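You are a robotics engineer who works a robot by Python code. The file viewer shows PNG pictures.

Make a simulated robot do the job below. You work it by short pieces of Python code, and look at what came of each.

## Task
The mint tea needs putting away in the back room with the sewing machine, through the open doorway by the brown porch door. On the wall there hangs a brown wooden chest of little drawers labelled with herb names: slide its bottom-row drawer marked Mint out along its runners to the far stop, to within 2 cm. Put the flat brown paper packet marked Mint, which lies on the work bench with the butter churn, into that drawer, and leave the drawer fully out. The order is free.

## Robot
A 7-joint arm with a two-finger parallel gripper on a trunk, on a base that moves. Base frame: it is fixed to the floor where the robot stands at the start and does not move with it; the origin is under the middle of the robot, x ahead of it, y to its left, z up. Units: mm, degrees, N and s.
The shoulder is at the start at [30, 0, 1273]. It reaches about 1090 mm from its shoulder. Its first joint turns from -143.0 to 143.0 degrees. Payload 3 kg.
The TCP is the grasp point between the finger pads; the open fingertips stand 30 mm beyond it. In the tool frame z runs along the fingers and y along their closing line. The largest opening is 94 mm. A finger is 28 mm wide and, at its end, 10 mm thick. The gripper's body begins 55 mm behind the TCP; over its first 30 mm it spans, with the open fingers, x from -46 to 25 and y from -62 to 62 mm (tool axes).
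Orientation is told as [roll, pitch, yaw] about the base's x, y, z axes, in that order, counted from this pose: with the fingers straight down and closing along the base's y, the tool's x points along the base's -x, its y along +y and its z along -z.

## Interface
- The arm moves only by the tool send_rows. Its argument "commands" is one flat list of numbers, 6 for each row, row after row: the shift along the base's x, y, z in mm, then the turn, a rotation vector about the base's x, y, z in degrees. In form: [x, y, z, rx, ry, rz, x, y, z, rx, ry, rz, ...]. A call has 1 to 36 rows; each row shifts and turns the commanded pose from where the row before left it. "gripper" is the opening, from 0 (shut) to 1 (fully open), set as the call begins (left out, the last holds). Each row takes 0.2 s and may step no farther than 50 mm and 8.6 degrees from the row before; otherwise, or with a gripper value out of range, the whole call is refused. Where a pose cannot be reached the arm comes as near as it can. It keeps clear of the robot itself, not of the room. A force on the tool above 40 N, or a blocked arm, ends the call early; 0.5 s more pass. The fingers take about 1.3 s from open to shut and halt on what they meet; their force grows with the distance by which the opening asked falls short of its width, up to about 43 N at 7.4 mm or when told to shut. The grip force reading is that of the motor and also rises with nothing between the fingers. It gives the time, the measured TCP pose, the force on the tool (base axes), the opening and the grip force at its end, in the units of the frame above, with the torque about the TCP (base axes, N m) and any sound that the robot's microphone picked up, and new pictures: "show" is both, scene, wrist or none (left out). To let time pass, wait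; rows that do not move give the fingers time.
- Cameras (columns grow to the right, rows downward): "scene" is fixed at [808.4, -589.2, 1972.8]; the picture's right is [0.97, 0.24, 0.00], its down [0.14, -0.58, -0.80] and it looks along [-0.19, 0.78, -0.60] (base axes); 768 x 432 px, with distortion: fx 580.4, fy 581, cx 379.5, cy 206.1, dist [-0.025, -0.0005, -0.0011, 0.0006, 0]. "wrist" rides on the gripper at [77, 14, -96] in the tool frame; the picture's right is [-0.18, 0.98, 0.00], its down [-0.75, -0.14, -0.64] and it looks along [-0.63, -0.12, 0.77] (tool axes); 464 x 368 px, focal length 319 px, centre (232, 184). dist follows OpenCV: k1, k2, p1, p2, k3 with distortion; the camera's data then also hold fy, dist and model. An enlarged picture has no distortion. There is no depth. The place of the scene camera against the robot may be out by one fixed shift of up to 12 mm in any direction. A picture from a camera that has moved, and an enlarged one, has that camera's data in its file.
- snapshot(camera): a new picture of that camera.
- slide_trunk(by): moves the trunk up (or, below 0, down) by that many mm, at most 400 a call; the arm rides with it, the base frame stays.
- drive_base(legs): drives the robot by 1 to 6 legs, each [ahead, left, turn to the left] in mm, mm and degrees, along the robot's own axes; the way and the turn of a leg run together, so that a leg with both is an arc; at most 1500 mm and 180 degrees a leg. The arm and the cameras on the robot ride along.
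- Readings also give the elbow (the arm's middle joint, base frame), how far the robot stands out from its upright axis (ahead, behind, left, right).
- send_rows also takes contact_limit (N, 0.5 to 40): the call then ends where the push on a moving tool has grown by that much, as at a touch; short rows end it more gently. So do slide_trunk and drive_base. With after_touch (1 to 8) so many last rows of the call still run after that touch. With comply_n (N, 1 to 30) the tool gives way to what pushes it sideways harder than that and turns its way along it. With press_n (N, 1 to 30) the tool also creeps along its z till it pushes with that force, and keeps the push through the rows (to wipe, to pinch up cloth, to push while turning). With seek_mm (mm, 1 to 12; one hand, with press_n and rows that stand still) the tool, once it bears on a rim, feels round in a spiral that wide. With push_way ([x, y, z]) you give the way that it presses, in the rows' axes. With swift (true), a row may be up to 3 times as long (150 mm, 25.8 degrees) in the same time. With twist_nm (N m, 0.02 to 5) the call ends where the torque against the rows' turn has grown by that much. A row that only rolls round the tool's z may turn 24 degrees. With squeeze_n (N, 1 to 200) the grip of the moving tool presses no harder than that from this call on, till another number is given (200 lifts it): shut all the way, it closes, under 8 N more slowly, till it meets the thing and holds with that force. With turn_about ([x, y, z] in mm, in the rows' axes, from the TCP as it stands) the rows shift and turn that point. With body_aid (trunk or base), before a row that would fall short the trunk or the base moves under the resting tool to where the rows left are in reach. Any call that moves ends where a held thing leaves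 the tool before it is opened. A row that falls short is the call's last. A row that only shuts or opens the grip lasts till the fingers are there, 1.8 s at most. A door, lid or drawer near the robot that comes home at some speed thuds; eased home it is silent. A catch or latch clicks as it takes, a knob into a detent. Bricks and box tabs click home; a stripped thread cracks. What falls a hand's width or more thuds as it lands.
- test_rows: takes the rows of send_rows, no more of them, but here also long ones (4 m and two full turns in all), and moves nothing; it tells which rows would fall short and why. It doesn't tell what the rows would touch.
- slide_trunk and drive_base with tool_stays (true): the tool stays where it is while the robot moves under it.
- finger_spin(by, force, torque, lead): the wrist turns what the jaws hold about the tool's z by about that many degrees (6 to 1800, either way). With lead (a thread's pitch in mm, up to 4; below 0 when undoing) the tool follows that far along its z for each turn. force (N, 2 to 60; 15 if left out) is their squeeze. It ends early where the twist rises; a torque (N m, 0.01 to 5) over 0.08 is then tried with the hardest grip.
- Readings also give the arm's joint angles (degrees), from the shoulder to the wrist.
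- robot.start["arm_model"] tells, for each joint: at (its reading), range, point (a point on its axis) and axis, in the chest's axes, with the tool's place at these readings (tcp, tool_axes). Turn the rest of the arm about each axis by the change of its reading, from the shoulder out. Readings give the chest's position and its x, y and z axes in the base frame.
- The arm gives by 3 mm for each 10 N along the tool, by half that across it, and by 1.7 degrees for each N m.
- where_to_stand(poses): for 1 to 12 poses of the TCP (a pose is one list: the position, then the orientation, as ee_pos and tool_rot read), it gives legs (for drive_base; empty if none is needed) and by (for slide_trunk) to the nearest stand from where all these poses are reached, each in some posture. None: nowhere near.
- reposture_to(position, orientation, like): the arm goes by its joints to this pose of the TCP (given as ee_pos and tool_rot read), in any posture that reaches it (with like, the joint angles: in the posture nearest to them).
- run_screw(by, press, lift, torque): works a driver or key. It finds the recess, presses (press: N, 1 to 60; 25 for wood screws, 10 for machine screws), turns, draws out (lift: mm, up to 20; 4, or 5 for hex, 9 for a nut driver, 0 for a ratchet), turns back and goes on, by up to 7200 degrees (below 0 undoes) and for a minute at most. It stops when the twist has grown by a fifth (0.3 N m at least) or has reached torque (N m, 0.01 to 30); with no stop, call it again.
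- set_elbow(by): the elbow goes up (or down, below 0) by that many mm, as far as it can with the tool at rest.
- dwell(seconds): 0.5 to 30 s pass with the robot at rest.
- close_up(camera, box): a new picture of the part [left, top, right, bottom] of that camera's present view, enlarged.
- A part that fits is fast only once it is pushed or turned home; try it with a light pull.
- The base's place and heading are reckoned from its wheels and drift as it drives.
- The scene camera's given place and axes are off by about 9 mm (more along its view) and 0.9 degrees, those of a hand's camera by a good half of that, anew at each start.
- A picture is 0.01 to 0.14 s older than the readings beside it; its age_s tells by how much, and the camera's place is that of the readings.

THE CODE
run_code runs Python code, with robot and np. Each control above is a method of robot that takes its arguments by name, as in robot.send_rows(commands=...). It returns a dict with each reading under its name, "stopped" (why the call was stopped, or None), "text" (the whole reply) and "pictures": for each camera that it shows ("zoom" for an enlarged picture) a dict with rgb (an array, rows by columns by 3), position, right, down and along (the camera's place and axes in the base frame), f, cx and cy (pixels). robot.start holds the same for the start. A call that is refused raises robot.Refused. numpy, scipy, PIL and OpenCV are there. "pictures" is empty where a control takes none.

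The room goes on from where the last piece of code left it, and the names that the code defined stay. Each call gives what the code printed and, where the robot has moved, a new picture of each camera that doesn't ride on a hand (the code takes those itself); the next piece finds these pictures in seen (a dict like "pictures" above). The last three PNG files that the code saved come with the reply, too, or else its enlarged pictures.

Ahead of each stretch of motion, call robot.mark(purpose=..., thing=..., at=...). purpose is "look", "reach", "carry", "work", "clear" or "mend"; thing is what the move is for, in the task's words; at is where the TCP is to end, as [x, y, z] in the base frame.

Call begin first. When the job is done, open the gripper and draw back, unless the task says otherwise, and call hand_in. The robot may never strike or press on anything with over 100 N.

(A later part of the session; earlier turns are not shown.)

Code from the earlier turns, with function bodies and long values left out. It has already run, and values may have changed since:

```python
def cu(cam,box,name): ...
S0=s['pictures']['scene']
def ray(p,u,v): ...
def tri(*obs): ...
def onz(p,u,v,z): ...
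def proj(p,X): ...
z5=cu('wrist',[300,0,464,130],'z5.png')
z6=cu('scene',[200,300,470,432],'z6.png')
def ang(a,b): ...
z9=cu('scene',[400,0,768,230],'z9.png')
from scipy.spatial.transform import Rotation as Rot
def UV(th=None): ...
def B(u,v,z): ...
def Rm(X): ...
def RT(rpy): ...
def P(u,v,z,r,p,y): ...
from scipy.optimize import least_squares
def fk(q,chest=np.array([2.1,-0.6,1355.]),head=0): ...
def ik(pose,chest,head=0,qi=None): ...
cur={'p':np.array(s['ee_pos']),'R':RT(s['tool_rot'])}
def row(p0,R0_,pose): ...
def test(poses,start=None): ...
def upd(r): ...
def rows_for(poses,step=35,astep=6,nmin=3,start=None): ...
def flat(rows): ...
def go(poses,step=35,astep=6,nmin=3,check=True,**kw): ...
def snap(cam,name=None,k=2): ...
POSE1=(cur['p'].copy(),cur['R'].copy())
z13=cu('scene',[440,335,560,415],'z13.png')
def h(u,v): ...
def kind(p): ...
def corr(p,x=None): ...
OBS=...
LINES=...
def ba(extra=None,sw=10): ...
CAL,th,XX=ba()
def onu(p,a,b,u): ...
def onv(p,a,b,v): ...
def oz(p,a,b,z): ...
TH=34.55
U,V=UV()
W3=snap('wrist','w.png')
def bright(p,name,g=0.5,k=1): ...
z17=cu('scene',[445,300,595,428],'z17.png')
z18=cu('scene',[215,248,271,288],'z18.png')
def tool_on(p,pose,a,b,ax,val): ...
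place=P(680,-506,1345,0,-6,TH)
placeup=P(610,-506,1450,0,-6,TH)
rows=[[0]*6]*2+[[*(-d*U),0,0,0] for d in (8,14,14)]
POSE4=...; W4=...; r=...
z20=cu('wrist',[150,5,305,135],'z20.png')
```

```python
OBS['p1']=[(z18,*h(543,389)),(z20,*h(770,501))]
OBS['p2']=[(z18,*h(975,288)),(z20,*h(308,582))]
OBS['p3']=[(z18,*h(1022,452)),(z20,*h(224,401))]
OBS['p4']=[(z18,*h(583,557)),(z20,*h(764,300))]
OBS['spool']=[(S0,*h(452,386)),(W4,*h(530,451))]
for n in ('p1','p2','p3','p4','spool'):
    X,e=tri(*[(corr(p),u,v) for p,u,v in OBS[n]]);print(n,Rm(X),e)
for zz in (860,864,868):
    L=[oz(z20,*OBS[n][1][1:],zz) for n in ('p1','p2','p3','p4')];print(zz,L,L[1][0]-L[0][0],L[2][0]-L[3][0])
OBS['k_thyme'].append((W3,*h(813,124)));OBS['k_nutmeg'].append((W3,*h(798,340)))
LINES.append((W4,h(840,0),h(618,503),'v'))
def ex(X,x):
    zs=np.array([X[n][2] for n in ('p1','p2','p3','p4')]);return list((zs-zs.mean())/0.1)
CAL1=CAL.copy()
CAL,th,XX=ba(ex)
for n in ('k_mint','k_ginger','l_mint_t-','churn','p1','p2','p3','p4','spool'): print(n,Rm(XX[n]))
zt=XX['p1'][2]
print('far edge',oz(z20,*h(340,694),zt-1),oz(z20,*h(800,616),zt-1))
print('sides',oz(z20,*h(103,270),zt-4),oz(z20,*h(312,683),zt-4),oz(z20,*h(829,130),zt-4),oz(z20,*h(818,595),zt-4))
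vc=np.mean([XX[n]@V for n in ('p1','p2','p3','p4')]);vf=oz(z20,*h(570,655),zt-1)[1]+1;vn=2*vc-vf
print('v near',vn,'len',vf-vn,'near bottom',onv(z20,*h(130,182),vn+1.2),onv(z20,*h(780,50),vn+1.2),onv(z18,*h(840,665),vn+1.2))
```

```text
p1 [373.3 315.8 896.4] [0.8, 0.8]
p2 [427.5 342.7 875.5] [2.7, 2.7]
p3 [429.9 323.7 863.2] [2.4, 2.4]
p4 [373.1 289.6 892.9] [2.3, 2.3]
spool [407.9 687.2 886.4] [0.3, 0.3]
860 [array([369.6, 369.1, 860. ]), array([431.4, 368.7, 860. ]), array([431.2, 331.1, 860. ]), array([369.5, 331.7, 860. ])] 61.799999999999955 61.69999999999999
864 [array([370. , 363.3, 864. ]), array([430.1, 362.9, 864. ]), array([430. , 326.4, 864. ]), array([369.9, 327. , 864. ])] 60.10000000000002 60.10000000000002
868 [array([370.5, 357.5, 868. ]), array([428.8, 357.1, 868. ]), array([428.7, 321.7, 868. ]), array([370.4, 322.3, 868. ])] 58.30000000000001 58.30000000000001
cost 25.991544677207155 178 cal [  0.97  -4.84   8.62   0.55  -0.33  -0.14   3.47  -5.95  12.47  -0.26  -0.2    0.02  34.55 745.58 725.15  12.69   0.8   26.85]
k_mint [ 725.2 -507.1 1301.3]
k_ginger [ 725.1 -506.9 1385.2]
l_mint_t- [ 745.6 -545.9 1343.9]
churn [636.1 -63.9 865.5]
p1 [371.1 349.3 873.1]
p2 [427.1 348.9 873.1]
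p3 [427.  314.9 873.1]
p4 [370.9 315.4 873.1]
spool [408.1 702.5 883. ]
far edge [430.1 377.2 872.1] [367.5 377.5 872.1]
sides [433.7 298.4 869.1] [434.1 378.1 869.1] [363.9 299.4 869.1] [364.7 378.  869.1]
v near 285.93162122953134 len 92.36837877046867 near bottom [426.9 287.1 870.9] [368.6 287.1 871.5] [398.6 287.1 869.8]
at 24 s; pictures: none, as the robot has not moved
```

```python
from scipy.optimize import minimize_scalar
SIL=[(z20,h(*q)) for q in [(130,182),(450,117),(780,50),(803,57),(820,88),(829,130),(823,400),(818,595),(800,616),(570,655),(340,694),(314,686),(210,480),(103,272),(100,215),(108,196)]]+\
    [(z18,h(*q)) for q in [(490,262),(960,154),(997,185),(1105,550),(1107,585),(1090,606),(840,667),(595,725),(560,700),(466,303),(470,274)]]
RS=[]
for p,q in SIL:
    o,d=ray(corr(p),*q);RS.append((np.array([o@U,o@V,o[2]]),np.array([d@U,d@V,d[2]])))
def f(x):
    u0,u1,v0,v1,zb,rr=x;lo=np.array([u0,v0,zb])+rr;hi=np.array([u1,v1,zt-0.2])-rr;res=[]
    for o,d in RS:
        t0=((lo+hi)/2-o)@d
        res.append(minimize_scalar(lambda t:np.linalg.norm(o+d*t-np.clip(o+d*t,lo,hi)),bounds=(t0-80,t0+80),method='bounded',options={'xatol':1e-7}).fun-rr)
    return res
rr=least_squares(f,[364,434,294,378,859,4],diff_step=1e-4);print(rr.x,np.round(rr.fun,1))
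for zz in (852,856,860):
    print(zz,'bench end',oz(z6,101,414,zz),oz(z6,715,222,zz),oz(z5,398,300,zz),oz(z5,208,0,zz))
print('tip',tool_on(W4,POSE4,*h(209,276),1,-47.6),tool_on(W4,POSE4,*h(261,377),1,-47.6))
print('tip scene',tool_on(z13,POSE1,314,97,1,25),tool_on(z13,POSE1,277,170,1,25))
```

```text
[364.286 434.139 294.785 379.152 860.204   4.289] [ 0.1 -0.1 -0.2  0.1  0.2  0.4  0.1 -0.1  0.2 -0.  -0.1  0.  -0.4 -0.3 -0.1  0.   0.   0.   0.3  0.2  0.2  0.2  0.  -0.1 -0.2 -0.4 -0. ]
852 bench end [ 294.4 -152.7  852. ] [ 809.5 -153.2  852. ] [ 910.  -154.9  852. ] [ 513.2 -153.9  852. ]
856 bench end [ 294.6 -155.5  856. ] [ 807.8 -155.9  856. ] [ 906.6 -155.5  856. ] [ 511.6 -154.5  856. ]
860 bench end [ 294.7 -158.3  860. ] [ 806.1 -158.8  860. ] [ 903.3 -156.   860. ] [ 510.  -155.1  860. ]
tip [ 14.1 -47.6  29.5] [-13.6 -47.6  29.1]
tip scene [-13.8  25.   28.9] [13.4 25.  29.5]
at 24 s; pictures: none, as the robot has not moved
```

```python
robot.mark(purpose='reach',thing='paper packet marked Mint',at=B(399.2,307.5,893.5).round().tolist())
r=go([P(399.2,307.5,893.8,0,-30,TH+90)],step=16)
W5=snap('wrist','w.png');POSE5=(cur['p'].copy(),cur['R'].copy())
z21=cu('scene',[200,235,290,300],'z21.png')
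print('corners',[Rm(cur['p']+cur['R']@np.array([14,y,29.5])) for y in (-47,47)])
```

```text
8 rows; time_s: 26.2
ee_pos: [154.2, 481.1, 893.3]
tool_rot: [0.2, -30.2, 124.9]
force: [-0.9, 0.0, 0.2]
torque: [0.0, -0.01, 0.04]
finger_gap: 93.6
grip_force: 0.0
joint angles: [-25.0, 30.0, -30.7, 20.5, 131.3, 8.1, -168.4]
elbow: [227.6, 338.3, 1323.6]
joints allow a turn about the tool's z of: [350.0, -10.0]
trunk travel left (down, up): [-365.0, 25.0]
robot x, y, heading: [-3.2, -1.6, -0.3]
stands out: [299.0, 295.0, 535.0, 265.0]
chest position: [1.5, 5.1, 1357.0]
chest axes: [[1.0, 0.0001, -0.0015], [-0.0001, 1.0, -0.0036], [0.0015, 0.0036, 1.0]]
room [399.8 308.8 893.3]
z21.png (435, 768, 3) {'position': array([ 808.4, -589.2, 1972.8]), 'right': array([0.971, 0.238, 0.   ]), 'down': array([ 0.142, -0.582, -0.801]), 'along': array([-0.191,  0.778, -0.599]), 'f': 3867.1, 'cx': 1282.6, 'cy': -192.7, 'age_s': 0.07}
corners [array([446.7, 311.9, 860.6]), array([352.7, 311.2, 860.9])]
at 26 s; pictures: scene, w.png, z21.png
```

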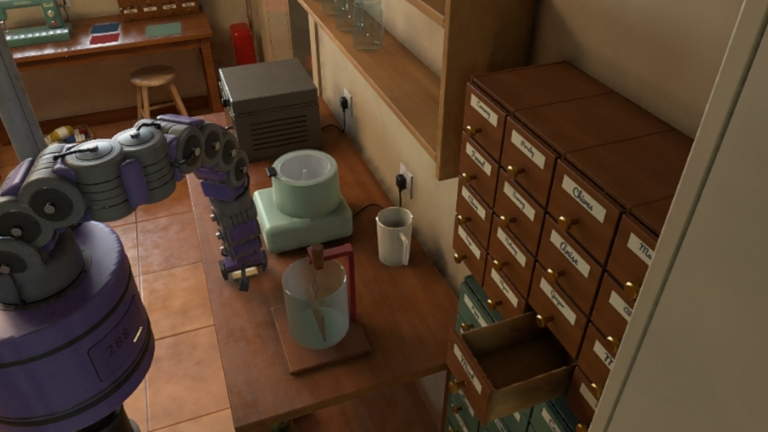

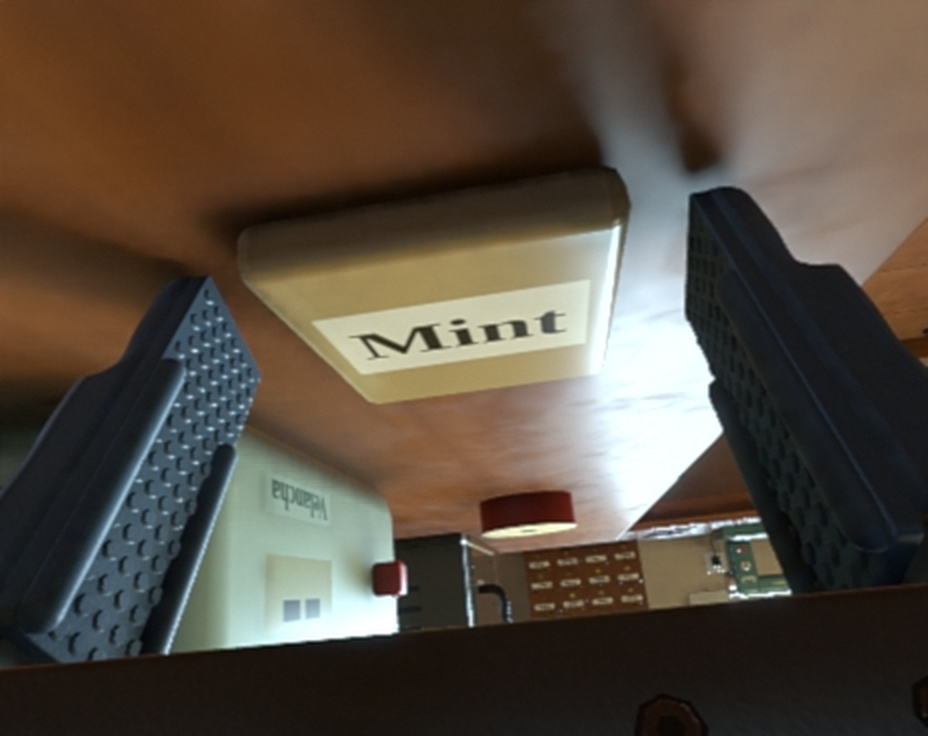

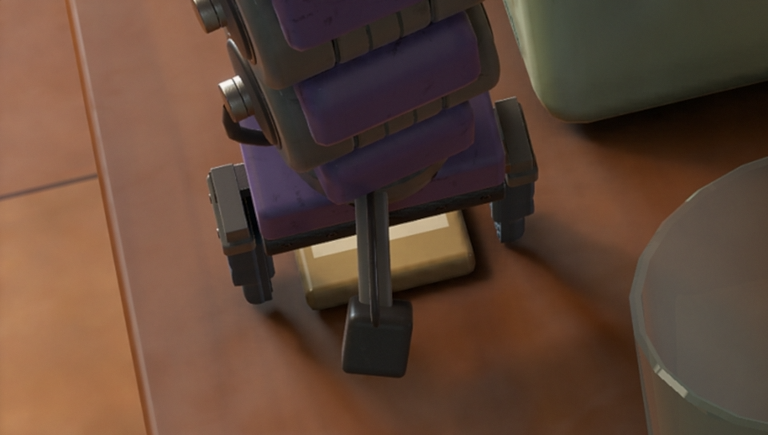

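```python
for n,q in zip(('p1','p2','p3','p4'),[(585,343),(361,375),(312,321),(590,280)]):
    X,e=tri((corr(W5),*h(*q)),(corr(z20),*OBS[n][1][1:]));print(n,Rm(X),e,oz(W5,*h(*q),873))
print('reflection',onv(W5,*h(688,173),311.2),onv(W5,*h(691,195),311.2))
print('near bottom',onv(W5,*h(430,196),296.3))
```

```text
p1 [370.3 352.2 871.2] [0.4, 0.4] [370.3 347.4 873. ]
p2 [427.6 352.3 870.8] [0.2, 0.2] [425.7 346.9 873. ]
p3 [427.7 318.9 869.9] [0.4, 0.4] [425.  313.1 873. ]
p4 [370.2 317.1 871.6] [0.5, 0.5] [370.  314.3 873. ]
reflection [348.6 311.2 855.3] [349.  311.2 860.2]
near bottom [396.5 296.3 860.9]
at 26 s; pictures: none, as the robot has not moved
```

```python
r=upd(robot.send_rows(commands=flat([[*B(-0.5,-0.5,-1.2),0,0,0]]+[[0]*6]*4),gripper=0,squeeze_n=22));print(r['text'],Rm(cur['p']))
W6=snap('wrist','w.png');POSE6=(cur['p'].copy(),cur['R'].copy())
```

```text
time_s: 27.7
ee_pos: [155.4, 480.0, 892.3]
tool_rot: [0.1, -30.1, 124.9]
force: [1.2, 0.1, 1.0]
mean force: [0.97, 0.69, 1.73]
torque: [0.09, 0.07, -0.02]
finger_gap: 68.3
grip_force: 15.5
joint angles: [-24.7, 30.1, -30.9, 20.5, 131.5, 8.1, -168.6]
elbow: [225.3, 338.2, 1318.9]
joints allow a turn about the tool's z of: [350.0, -10.0]
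trunk travel left (down, up): [-365.0, 25.0]
robot x, y, heading: [-3.2, -1.6, -0.3]
stands out: [299.0, 295.0, 526.0, 265.0]
chest position: [1.6, 4.8, 1357.0]
chest axes: [[1.0, 0.0, -0.0016], [0.0, 1.0, -0.0035], [0.0016, 0.0035, 1.0]] [400.2 307.2 892.3]
at 28 s; pictures: scene, w.png
```

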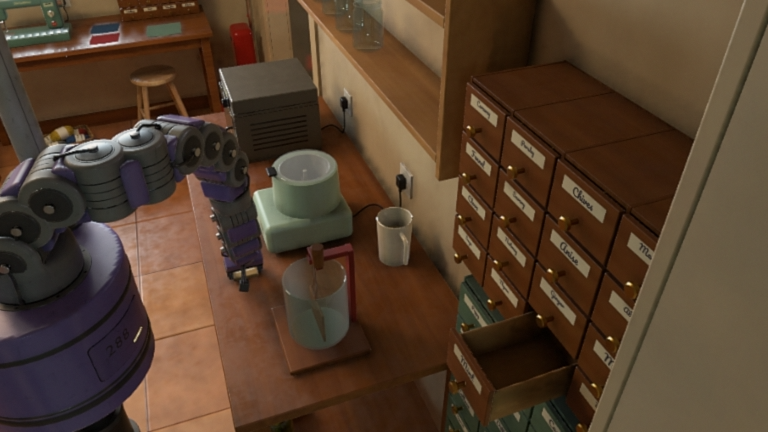

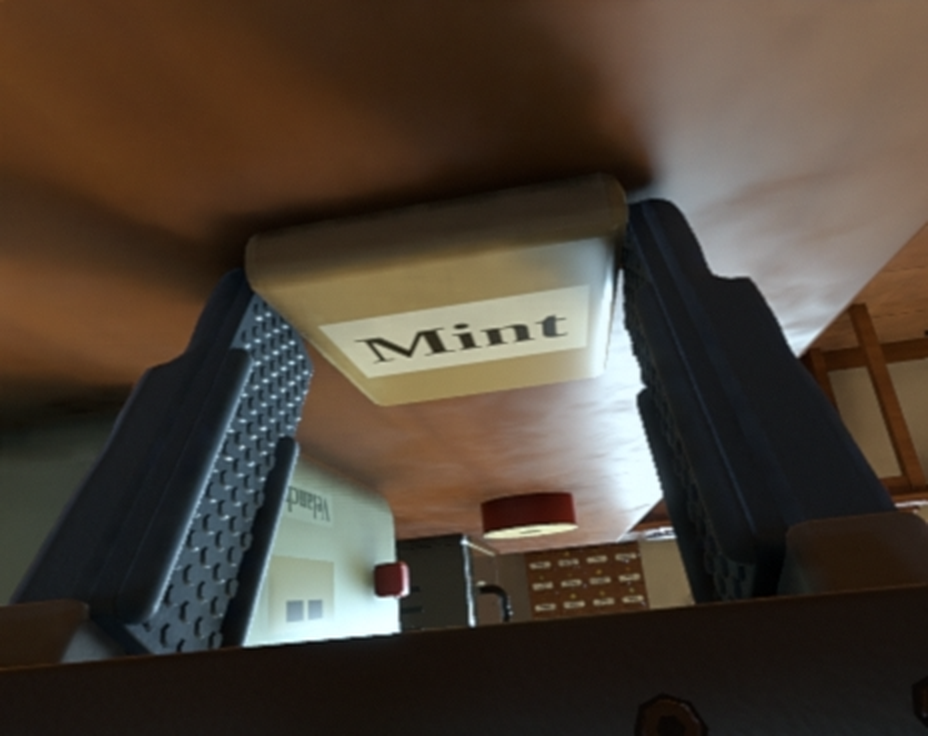

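```python
print('low shelf',onu(z6,607,278,905),onu(z6,680,435,905))
print('leg',onv(z6,140,432,-130))
print('wall shelf',onu(z9,112,342,750),onu(z9,150,335,785),onu(z9,285,125,919),onv(z9,112,342,-100))
S6=snap('scene');bright(S6,'s.png',0.55,2)
D=np.array([0,-320])
path=[P(402,285,1000,0,-30,TH+90),P(410,240,1150,0,-28,TH+85),P(470,90,1340,0,-18,TH+50),P(600,-506-D[1],1455,0,-6,TH)]
rows=rows_for(path,step=42,astep=7)
c=flat(rows)+[*B(55,0,-70),0,0,0]+[*B(30,0,-42),0,0,0]+[*B(-15,0,70),0,0,0]
print(len(rows),robot.test_rows(commands=[float(x) for x in c])['text'])
```

```text
low shelf [905.  249.9 229.8] [905.   29.7 209.6]
leg [ 318.3 -130.   781. ]
wall shelf [ 750.  -128.6 1370.3] [ 785.  -141.3 1378.4] [ 919.  -121.2 1570.1] [ 764.7 -100.  1349. ]
23 every row is in reach
at 28 s; pictures: scene, s.png
```

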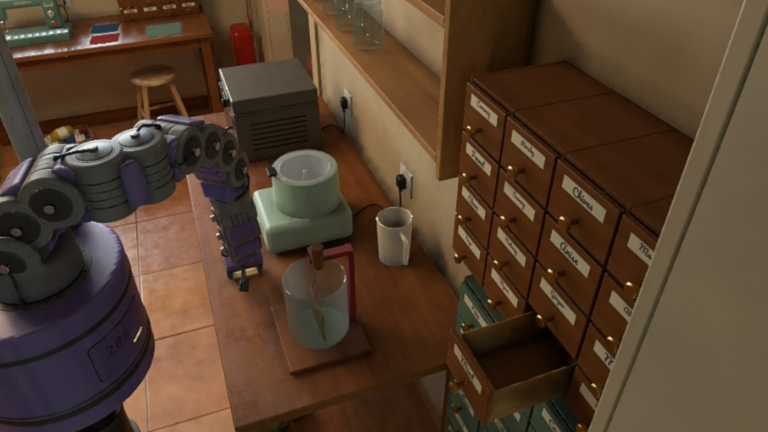

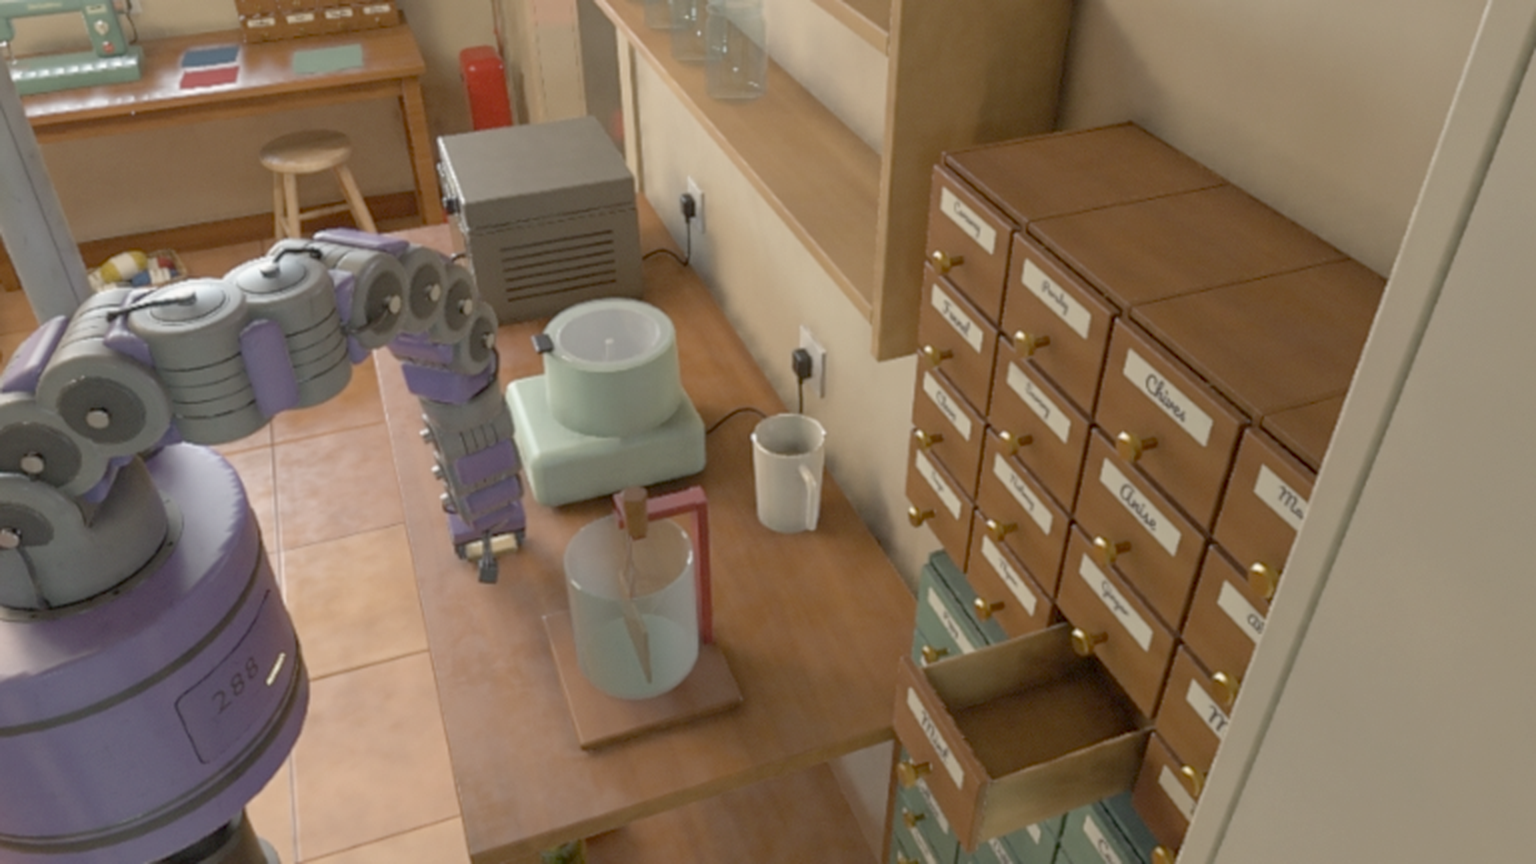

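```python
robot.mark(purpose='carry',thing='paper packet marked Mint',at=B(680,-506,1346).round().tolist())
r=go(path,step=42,astep=7)
W7=snap('wrist','w.png');POSE7=(cur['p'].copy(),cur['R'].copy())
```

```text
23 rows; time_s: 32.8
ee_pos: [597.2, 187.8, 1457.2]
tool_rot: [-0.6, -6.0, 34.4]
force: [0.4, 0.0, 0.2]
torque: [-0.04, -0.03, -0.03]
finger_gap: 67.7
grip_force: 20.1
joint angles: [17.2, 11.4, -21.4, 9.5, 36.0, 30.5, -18.9]
elbow: [353.5, 111.8, 1715.8]
joints allow a turn about the tool's z of: [190.0, -170.0]
trunk travel left (down, up): [-365.0, 25.0]
robot x, y, heading: [-3.1, -1.6, -0.3]
stands out: [643.0, 295.0, 256.0, 265.0]
chest position: [2.8, 1.7, 1356.1]
chest axes: [[1.0, -0.0001, -0.0023], [0.0001, 1.0, -0.0013], [0.0023, 0.0013, 1.0]]
room [ 598.4 -184.  1457.2]
at 33 s; pictures: scene, w.png
```

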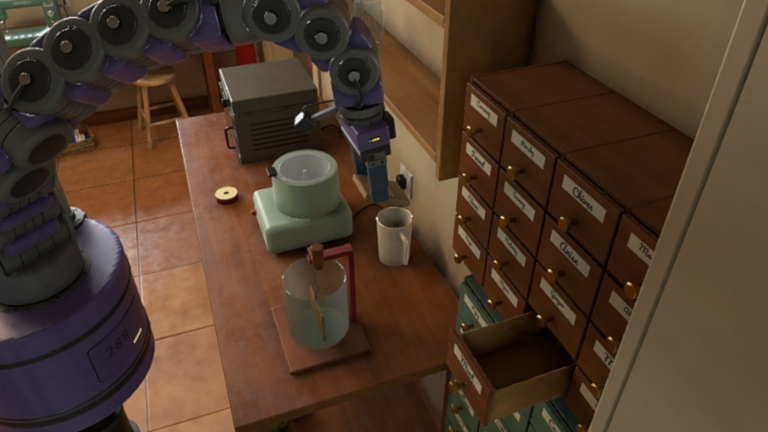

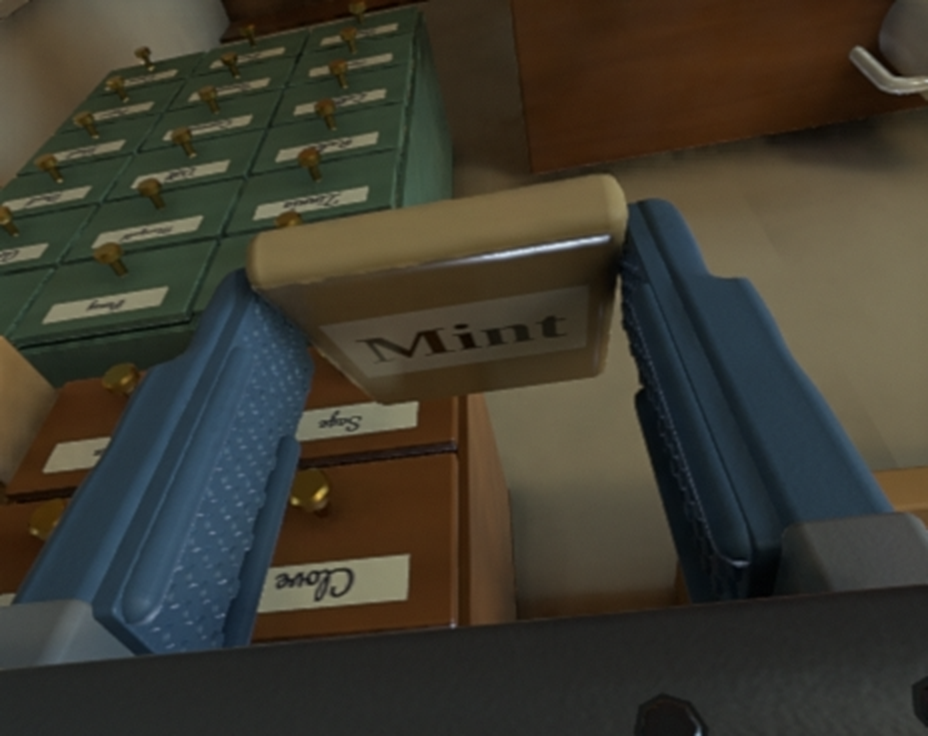

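```python
r=upd(robot.drive_base(legs=[[5,-180,0],[179,-84,0]]));print(r['text'],Rm(cur['p']))
print({k:v for k,v in r['pictures']['scene'].items() if k!='rgb'})
W8=snap('wrist','w.png');POSE8=(cur['p'].copy(),cur['R'].copy())
z22=cu('scene',[400,250,620,432],'z22.png');bright(z22,'z22.png',0.6,2)
```

```text
time_s: 35.7
ee_pos: [779.9, -74.4, 1456.1]
tool_rot: [-0.6, -6.1, 34.7]
force: [0.4, -0.2, -0.8]
torque: [-0.01, -0.02, 0.02]
finger_gap: 67.7
grip_force: 20.4
joint angles: [17.2, 11.5, -21.4, 9.4, 35.8, 30.6, -18.7]
elbow: [538.4, -153.3, 1717.4]
trunk travel left (down, up): [-365.0, 25.0]
robot x, y, heading: [182.9, -263.7, 0.1]
stands out: [645.0, 295.0, 270.0, 258.0]
chest position: [186.1, -262.5, 1357.3]
chest axes: [[1.0, 0.0015, -0.0029], [-0.0015, 1.0, -0.0019], [0.0029, 0.0019, 1.0]] [ 600.2 -503.6 1456.1]
{'position': array([ 808.4, -589.2, 1972.8]), 'right': array([0.971, 0.238, 0.   ]), 'down': array([ 0.142, -0.582, -0.801]), 'along': array([-0.191,  0.778, -0.599]), 'f': 580.4, 'cx': 379.5, 'cy': 206.1, 'fy': 581.0, 'dist': array([-0.025, -0.001, -0.001,  0.001,  0.   ]), 'model': 'radial', 'age_s': 0.097}
z22.png (435, 768, 3) {'position': array([ 808.4, -589.2, 1972.8]), 'right': array([0.971, 0.238, 0.   ]), 'down': array([ 0.142, -0.582, -0.801]), 'along': array([-0.191,  0.778, -0.599]), 'f': 1373.0, 'cx': 72.9, 'cy': -103.9, 'age_s': 0.097}
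at 36 s; pictures: scene, w.png, z22.png
```

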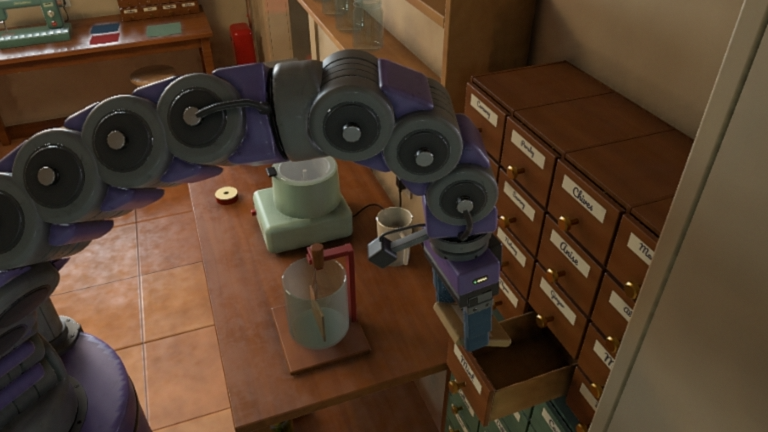

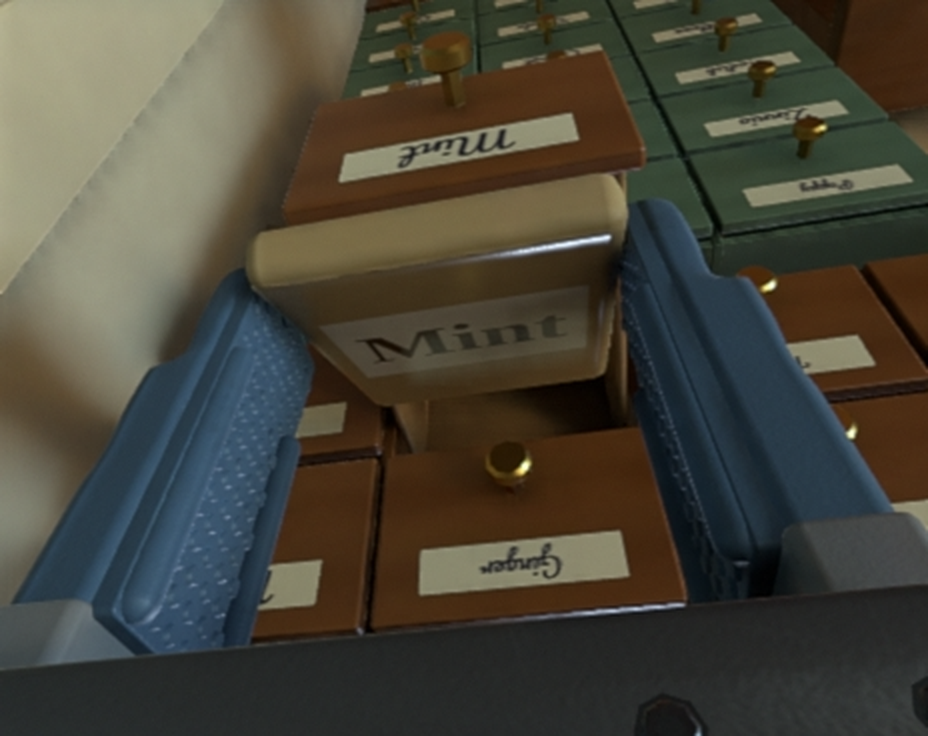

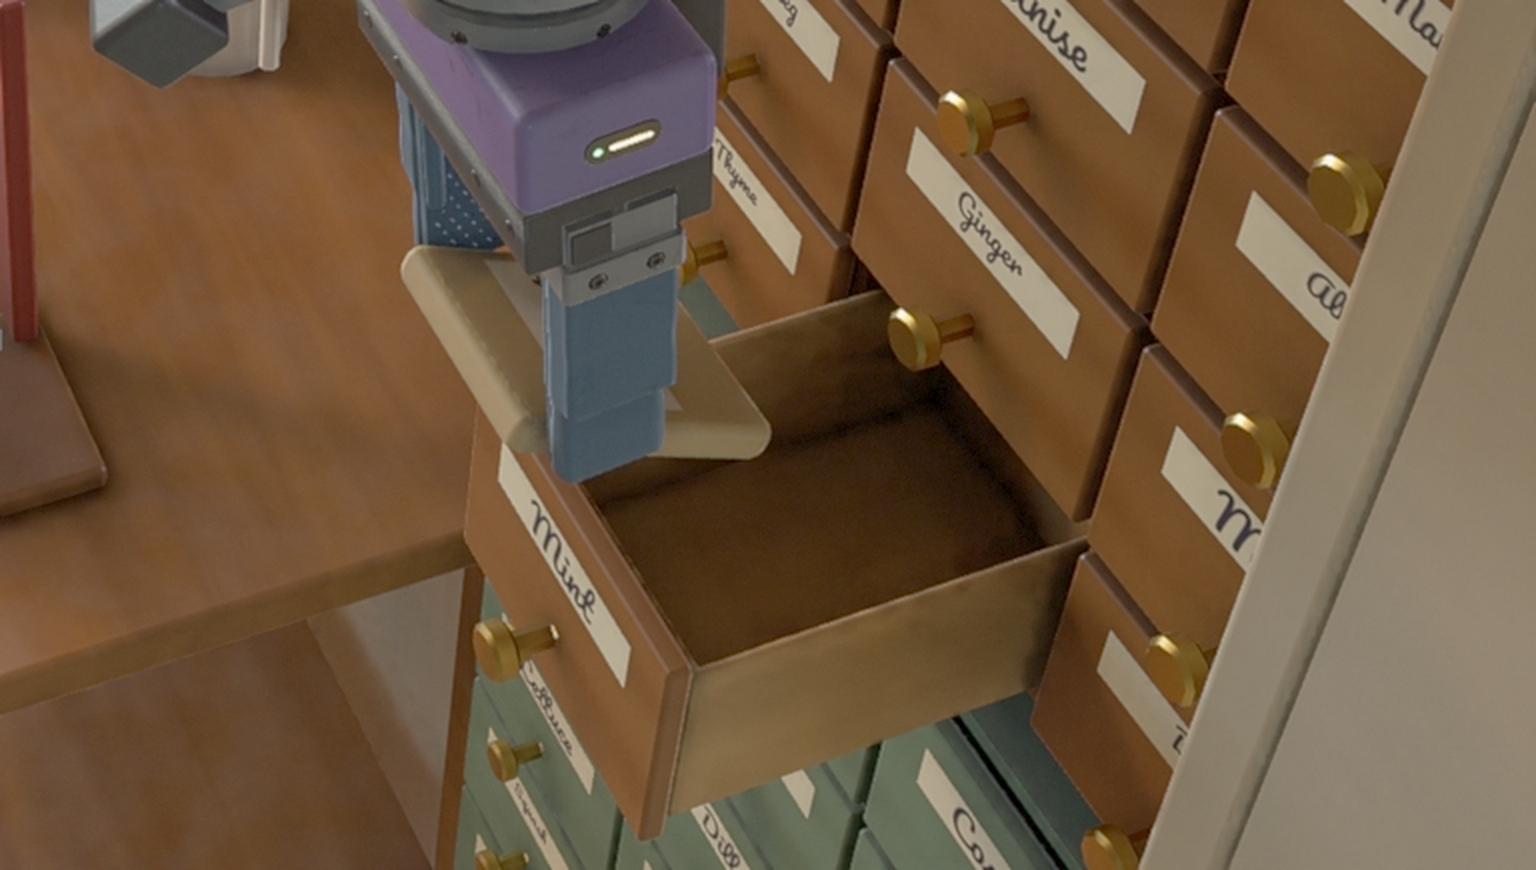

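```python
mt=onv(z22,*h(632,648),XX['l_mint_t-']@V);print('mint label corner',mt,Rm(XX['l_mint_t-']));TR=XX['l_mint_t-']@U-mt[0]
gt=XX['l_gin_b+']+XX['l_gin_t-']-XX['l_gin_b-']
LM=[(XX['l_gin_b-'],(420,549)),(XX['l_gin_t-'],(418,596)),(XX['l_gin_b+'],(621,531)),(gt,(630,576)),(XX['k_ginger'],(508,461)),
    (XX['l_mint_b-']-TR*U,(345,155)),(XX['l_mint_t-']-TR*U,(338,183)),(XX['l_mint_b+']-TR*U,(573,113)),(XX['l_mint_t+']-TR*U,(579,140))]
def drift(p,LM):
    q=corr(p);c=B(680,-506,1350)
    def f(x):
        Rz=Rot.from_euler('z',x[3],degrees=True).as_matrix()
        return np.concatenate([proj(q,c+Rz@(X-c)+B(*x[:3]))-h(*uv) for X,uv in LM])
    r=least_squares(f,np.zeros(4));print('room seen shifted by',r.x.round(2),'res',np.abs(r.fun).max().round(1));return r.x
dr=drift(W8,LM)
z23=cu('wrist',[175,170,335,250],'z23.png');bright(z23,'z23.png',0.5,2)
# packet in tool frame
PK=np.array([POSE6[1].T@(B(u,v,z)-POSE6[0]) for u in (365.2,435.2) for v in (295.5,380.5) for z in (858.5,871.5)]);print(PK.round(1))
print('packet from scene',[tool_on(z22,POSE8,*h(*q),1,-35) for q in [(507,443),(768,440),(750,459),(650,456)]])
print('finger from scene',[tool_on(z22,POSE8,*h(*q),1,-42) for q in [(570,482),(662,450)]],[tool_on(z22,POSE8,*h(*q),1,-48) for q in [(568,416),(673,382)]])
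```

```text
mint label corner [ 620.9 -545.9 1343.4] [ 745.6 -545.9 1343.9]
room seen shifted by [-2.3   0.03 -0.41  0.02] res 0.8
z23.png (368, 464, 3) {'position': array([ 702.2, -111.8, 1543. ]), 'right': array([-0.408,  0.913,  0.01 ]), 'down': array([0.638, 0.278, 0.718]), 'along': array([ 0.653,  0.299, -0.696]), 'f': 924.3, 'cx': 165.3, 'cy': 108.6, 'age_s': 0.026}
[[ 26.9  35.   23.5]
 [ 20.4  35.1  12.3]
 [-46.6  34.4  66.2]
 [-53.2  34.5  54.9]
 [ 27.3 -35.   23.2]
 [ 20.7 -34.9  12. ]
 [-46.3 -35.5  65.8]
 [-52.8 -35.5  54.6]]
packet from scene [array([ 23.4, -35. ,  17.7]), array([-51.9, -35. ,  57. ]), array([-46.7, -35. ,  62.1]), array([-16.8, -35. ,  44.6])]
finger from scene [array([  9.7, -42. ,  32.5]), array([-16.3, -42. ,  34. ])] [array([ 13. , -48. ,  -1.6]), array([-15.6, -48. ,   0.8])]
at 36 s; pictures: z23.png
```

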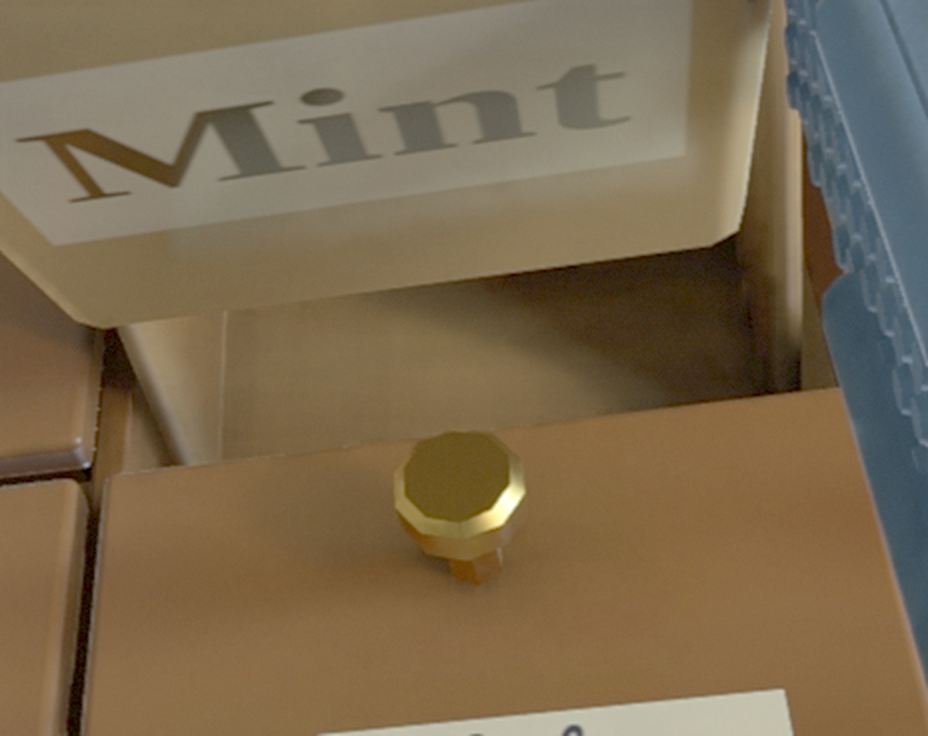

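```python
for zz in (1341,):
    print('left in',oz(z23,*h(128,326),zz),oz(z23,*h(192,462),zz),'out',oz(z23,*h(115,330),zz),oz(z23,*h(180,464),zz))
    print('right in',oz(z23,*h(785,130),zz),oz(z23,*h(787,390),zz),'out',oz(z23,*h(803,130),zz),oz(z23,*h(801,390),zz))
    print('scene near',oz(z17,*h(604,612),zz),oz(z17,*h(1150,428),zz),'far wall',oz(z17,*h(366,230),zz),oz(z17,*h(860,76),zz))
print('back corner',onu(z23,*h(224,312),786),onu(z23,*h(221,455),786))
print('floor',onv(z17,*h(470,380),-458),onv(z17,*h(945,235),-458))
def segd(p,a,b):
    t=np.clip((p-a)@(b-a)/((b-a)@(b-a)),0,1);return np.linalg.norm(p-a-t*(b-a))
def polyd(A,Bq):
    return min(min(segd(p,Bq[i],Bq[(i+1)%len(Bq)]) for p in A for i in range(len(Bq))),min(segd(p,A[i],A[(i+1)%len(A)]) for p in Bq for i in range(len(A))))
def rect(a,b,c,d): return np.array([[a,c],[b,c],[b,d],[a,d]],float)
du=-2.3
OB={'panel':rect(621+du,631+du,1278,1354),'fwall':rect(631+du,637+du,1278,1342),'knob':rect(725+du,746+du,1375.5,1395),'knob2':rect(725+du,746+du,1459,1479),'knob3':rect(725+du,746+du,1543,1563),'face':rect(745.5+du,760,1361,1610),'floor':rect(630,790,1270,1281)}
TP={'packet':np.array([[27,23.5],[20.5,12],[-53,55],[-46.5,66]]),'finger':rect(-14,14,-55,30),'body':rect(-25,25,-120,-55),'box':rect(-46,-20,-105,-58),'wrist':rect(-42,42,-260,-120),'cam':rect(60,105,-125,-80)}
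def clear(rows):
    p,R=cur['p'].copy(),cur['R'].copy()
    for w in rows:
        p=p+w[:3];R=Rot.from_rotvec(w[3:],degrees=True).as_matrix()@R
        ds={}
        for n,T in TP.items():
            A=np.array([Rm(p+R@np.array([x,0,z]))[[0,2]] for x,z in T])
            for m,O in OB.items(): ds[n+'/'+m]=round(float(polyd(A,O)),1)
        print(Rm(p),sorted(ds.items(),key=lambda t:t[1])[:4])
ent=[P(648,-506.5,1408,0,-6,TH),P(673,-506.5,1378,0,-6,TH)]
clear(rows_for(ent+[P(675,-506.5,1346,0,-6,TH)],step=14))
```

```text
left in [ 732.3 -558.3 1341. ] [ 769.1 -557.  1341. ] out [ 732.8 -560.6 1341. ] [ 769.2 -559.2 1341. ]
right in [ 709.1 -456.3 1341. ] [ 768.9 -456.6 1341. ] out [ 709.6 -453.9 1341. ] [ 769.2 -454.3 1341. ]
scene near [ 635.9 -556.5 1341. ] [ 759.5 -556.5 1341. ] far wall [ 636.4 -455.6 1341. ] [ 757.9 -454.1 1341. ]
back corner [ 786.  -556.9 1292.7] [ 786.  -556.3 1327.3]
floor [ 666.1 -458.  1282.8] [ 789.  -458.  1281.1]
[ 603.5 -503.9 1453. ] [('packet/panel', 46.4), ('packet/fwall', 54.9), ('packet/knob', 61.3), ('finger/panel', 70.1)]
[ 610.6 -504.5 1446.4] [('packet/panel', 43.3), ('packet/fwall', 51.8), ('packet/knob', 53.6), ('finger/panel', 62.8)]
[ 620.6 -505.2 1436.8] [('packet/panel', 38.5), ('packet/knob', 43.6), ('packet/fwall', 47.0), ('finger/panel', 52.2)]
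[ 630.3 -505.8 1427. ] [('packet/panel', 33.5), ('packet/knob', 33.9), ('finger/panel', 41.7), ('packet/fwall', 42.0)]
[ 639.8 -506.3 1417. ] [('packet/knob', 25.6), ('packet/panel', 28.2), ('finger/panel', 31.7), ('packet/fwall', 36.7)]
[ 649.1 -506.6 1406.8] [('packet/panel', 22.7), ('packet/knob', 23.3), ('finger/panel', 23.5), ('packet/fwall', 31.2)]
[ 660.  -506.6 1396.7] [('packet/panel', 17.9), ('box/knob2', 23.0), ('finger/panel', 23.5), ('packet/fwall', 26.4)]
[ 669.7 -506.6 1386.2] [('box/knob2', 14.3), ('packet/panel', 17.7), ('packet/fwall', 20.9), ('wrist/knob3', 27.0)]
[ 673.4 -506.5 1374.4] [('box/knob2', 11.8), ('packet/fwall', 15.7), ('packet/panel', 20.4), ('wrist/knob3', 24.6)]
[ 674.5 -506.5 1361.1] [('box/knob2', 12.1), ('packet/fwall', 15.5), ('packet/floor', 19.3), ('wrist/knob2', 19.8)]
[ 674.9 -506.5 1351. ] [('packet/floor', 9.2), ('box/knob2', 12.8), ('packet/fwall', 15.8), ('wrist/knob2', 18.5)]
[ 675.  -506.5 1346. ] [('packet/floor', 4.2), ('box/knob2', 13.5), ('box/knob', 15.7), ('packet/fwall', 15.9)]
at 36 s; pictures: none, as the robot has not moved
```

```python
robot.mark(purpose='carry',thing='paper packet marked Mint',at=B(673,-507,1344).round().tolist())
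r=go([P(648,-507,1408,0,-5.5,TH),P(671,-507,1378,0,-4.5,TH)],step=16)
W9=snap('wrist','w.png');POSE9=(cur['p'].copy(),cur['R'].copy())
z24=cu('scene',[445,290,595,428],'z24.png');bright(z24,'z24.png',0.6,2)
```

```text
9 rows; time_s: 38.1
ee_pos: [840.4, -40.2, 1378.0]
tool_rot: [0.2, -4.5, 34.4]
force: [-0.1, 0.5, -0.4]
torque: [0.0, -0.02, 0.0]
finger_gap: 67.7
grip_force: 20.6
joint angles: [14.8, 20.2, -20.9, 2.2, 20.2, 32.8, -6.5]
elbow: [621.2, -161.5, 1622.7]
joints allow a turn about the tool's z of: [180.0, -170.0]
trunk travel left (down, up): [-365.0, 25.0]
robot x, y, heading: [182.8, -264.0, 0.1]
stands out: [715.0, 295.0, 280.0, 258.0]
chest position: [186.9, -261.3, 1357.4]
chest axes: [[1.0, 0.0016, -0.0029], [-0.0016, 1.0, -0.0016], [0.0029, 0.0016, 1.0]]
room [ 669.4 -509.7 1378. ]
z24.png (435, 768, 3) {'position': array([ 808.4, -589.2, 1972.8]), 'right': array([0.971, 0.238, 0.   ]), 'down': array([ 0.142, -0.582, -0.801]), 'along': array([-0.191,  0.778, -0.599]), 'f': 1808.7, 'cx': -56.5, 'cy': -261.7, 'age_s': 0.075}
at 38 s; pictures: scene, w.png, z24.png
```

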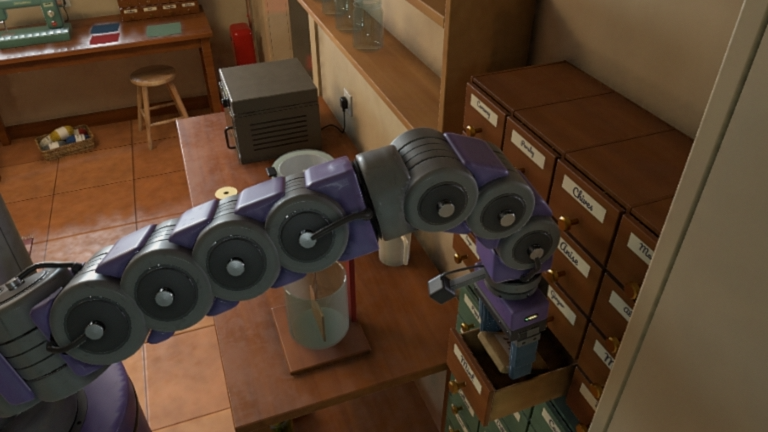

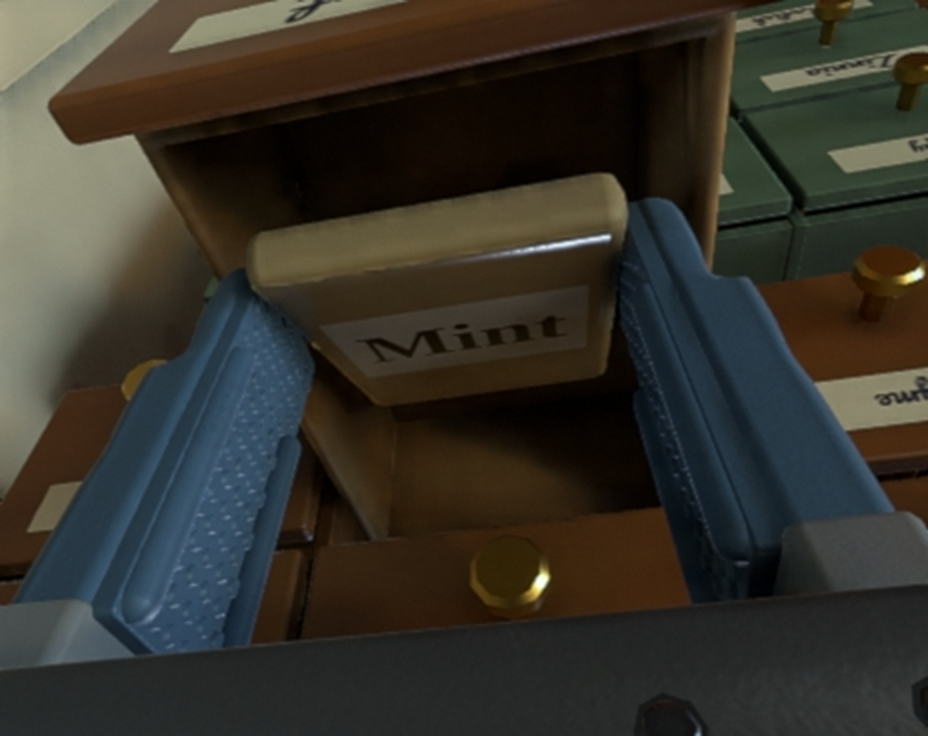

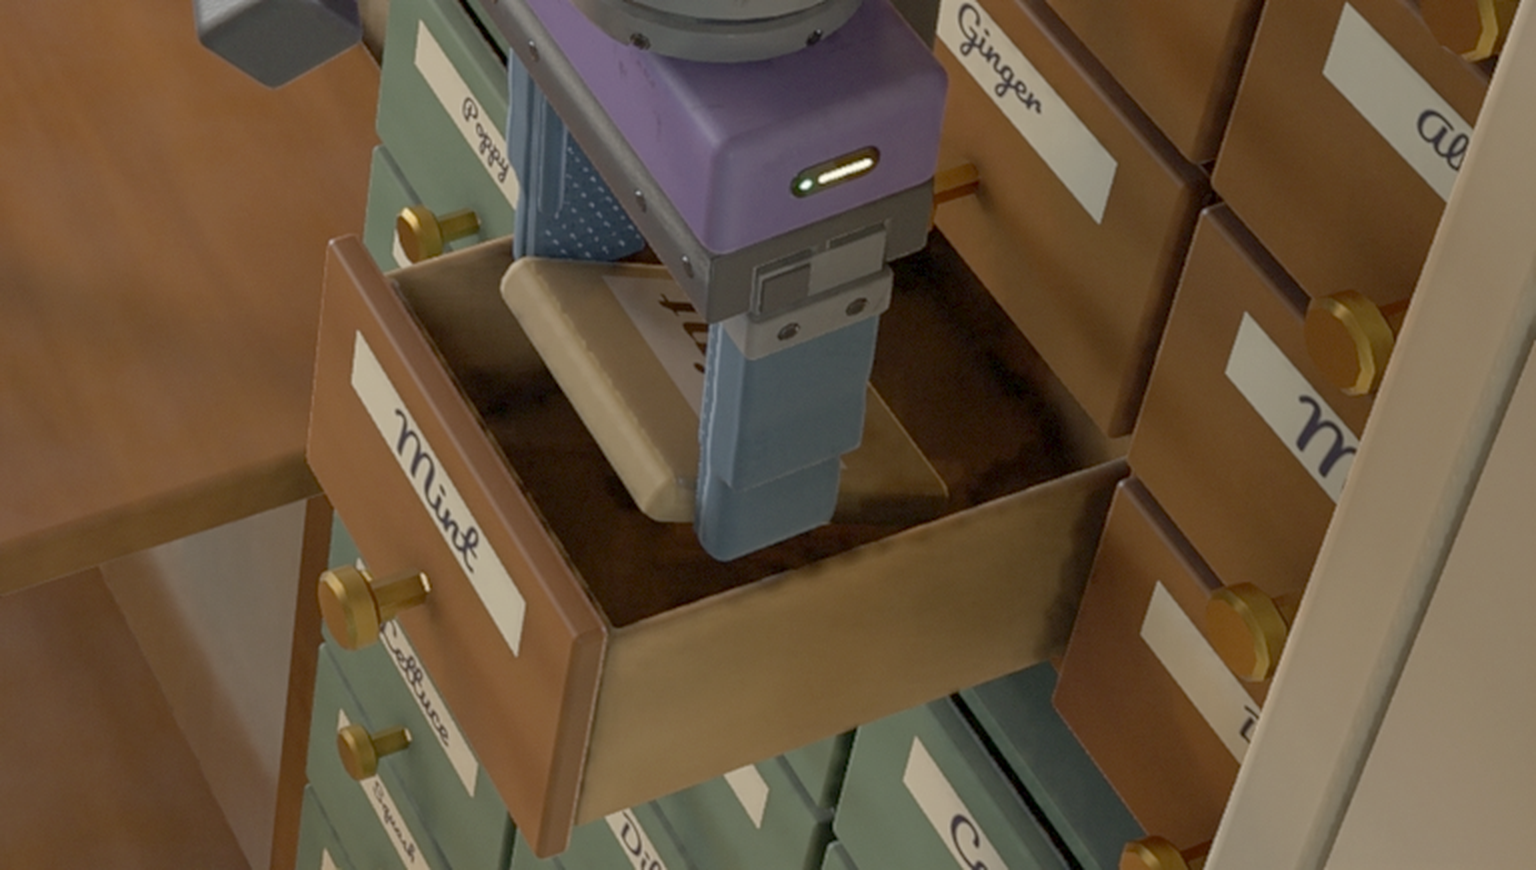

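```python
L=[oz(W9,*h(*q),1341) for q in [(135,138),(217,280),(736,15),(713,268)]];print(L)
vc=np.mean([l[1] for l in L]);print('centre',vc,'floor corner',onu(W9,*h(396,421),786))
if abs(vc+507)<2.5:
    r=go([P(671,vc,1368,0,-4.5,TH),P(672,vc,1342.5,0,-4.2,TH)],step=5,contact_limit=2.5)
    W10=snap('wrist');bright(W10,'w.png',0.6,2);POSE10=(cur['p'].copy(),cur['R'].copy())
    z25=cu('scene',[445,290,595,428],'z25.png');bright(z25,'z25.png',0.6,2)
    print([Rm(cur['p']+cur['R']@k) for k in PK])
```

```text
[array([ 633.6, -561.8, 1341. ]), array([ 666.7, -561.8, 1341. ]), array([ 633.7, -454.4, 1341. ]), array([ 685.3, -454. , 1341. ])]
centre -508.0 floor corner [ 786.  -557.1 1282.2]
10 rows; time_s: 40.8
ee_pos: [842.1, -36.0, 1345.6]
tool_rot: [0.2, -4.5, 34.4]
force: [-1.3, 0.5, 1.5]
torque: [-0.03, -0.01, -0.02]
finger_gap: 67.7
grip_force: 20.0
joint angles: [15.1, 20.4, -21.8, 3.5, 20.2, 30.9, -6.8]
elbow: [622.9, -153.9, 1611.6]
joints allow a turn about the tool's z of: [180.0, -170.0]
trunk travel left (down, up): [-365.0, 25.0]
robot x, y, heading: [182.7, -264.0, 0.1]
stands out: [716.0, 295.0, 283.0, 258.0]
chest position: [186.8, -261.4, 1357.4]
chest axes: [[1.0, 0.0016, -0.0028], [-0.0016, 1.0, -0.0016], [0.0028, 0.0016, 1.0]]
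stopped in row 10: the force on the tool changed by as much as was asked; the commanded pose now lies on the row's line, as far along as the tool got
room [ 673.2 -507.2 1345.6]
z25.png (435, 768, 3) {'position': array([ 808.4, -589.2, 1972.8]), 'right': array([0.971, 0.238, 0.   ]), 'down': array([ 0.142, -0.582, -0.801]), 'along': array([-0.191,  0.778, -0.599]), 'f': 1808.7, 'cx': -56.5, 'cy': -261.7, 'age_s': 0.057}
[array([ 648.3, -472. , 1320.1]), array([ 653.9, -472.1, 1331.9]), array([ 724.9, -472.7, 1283.4]), array([ 730.5, -472.7, 1295.1]), array([ 647.7, -542. , 1320.2]), array([ 653.3, -542.1, 1331.9]), array([ 724.4, -542.7, 1283.5]), array([ 730. , -542.7, 1295.2])]
at 41 s; pictures: scene, w.png, z25.png
```

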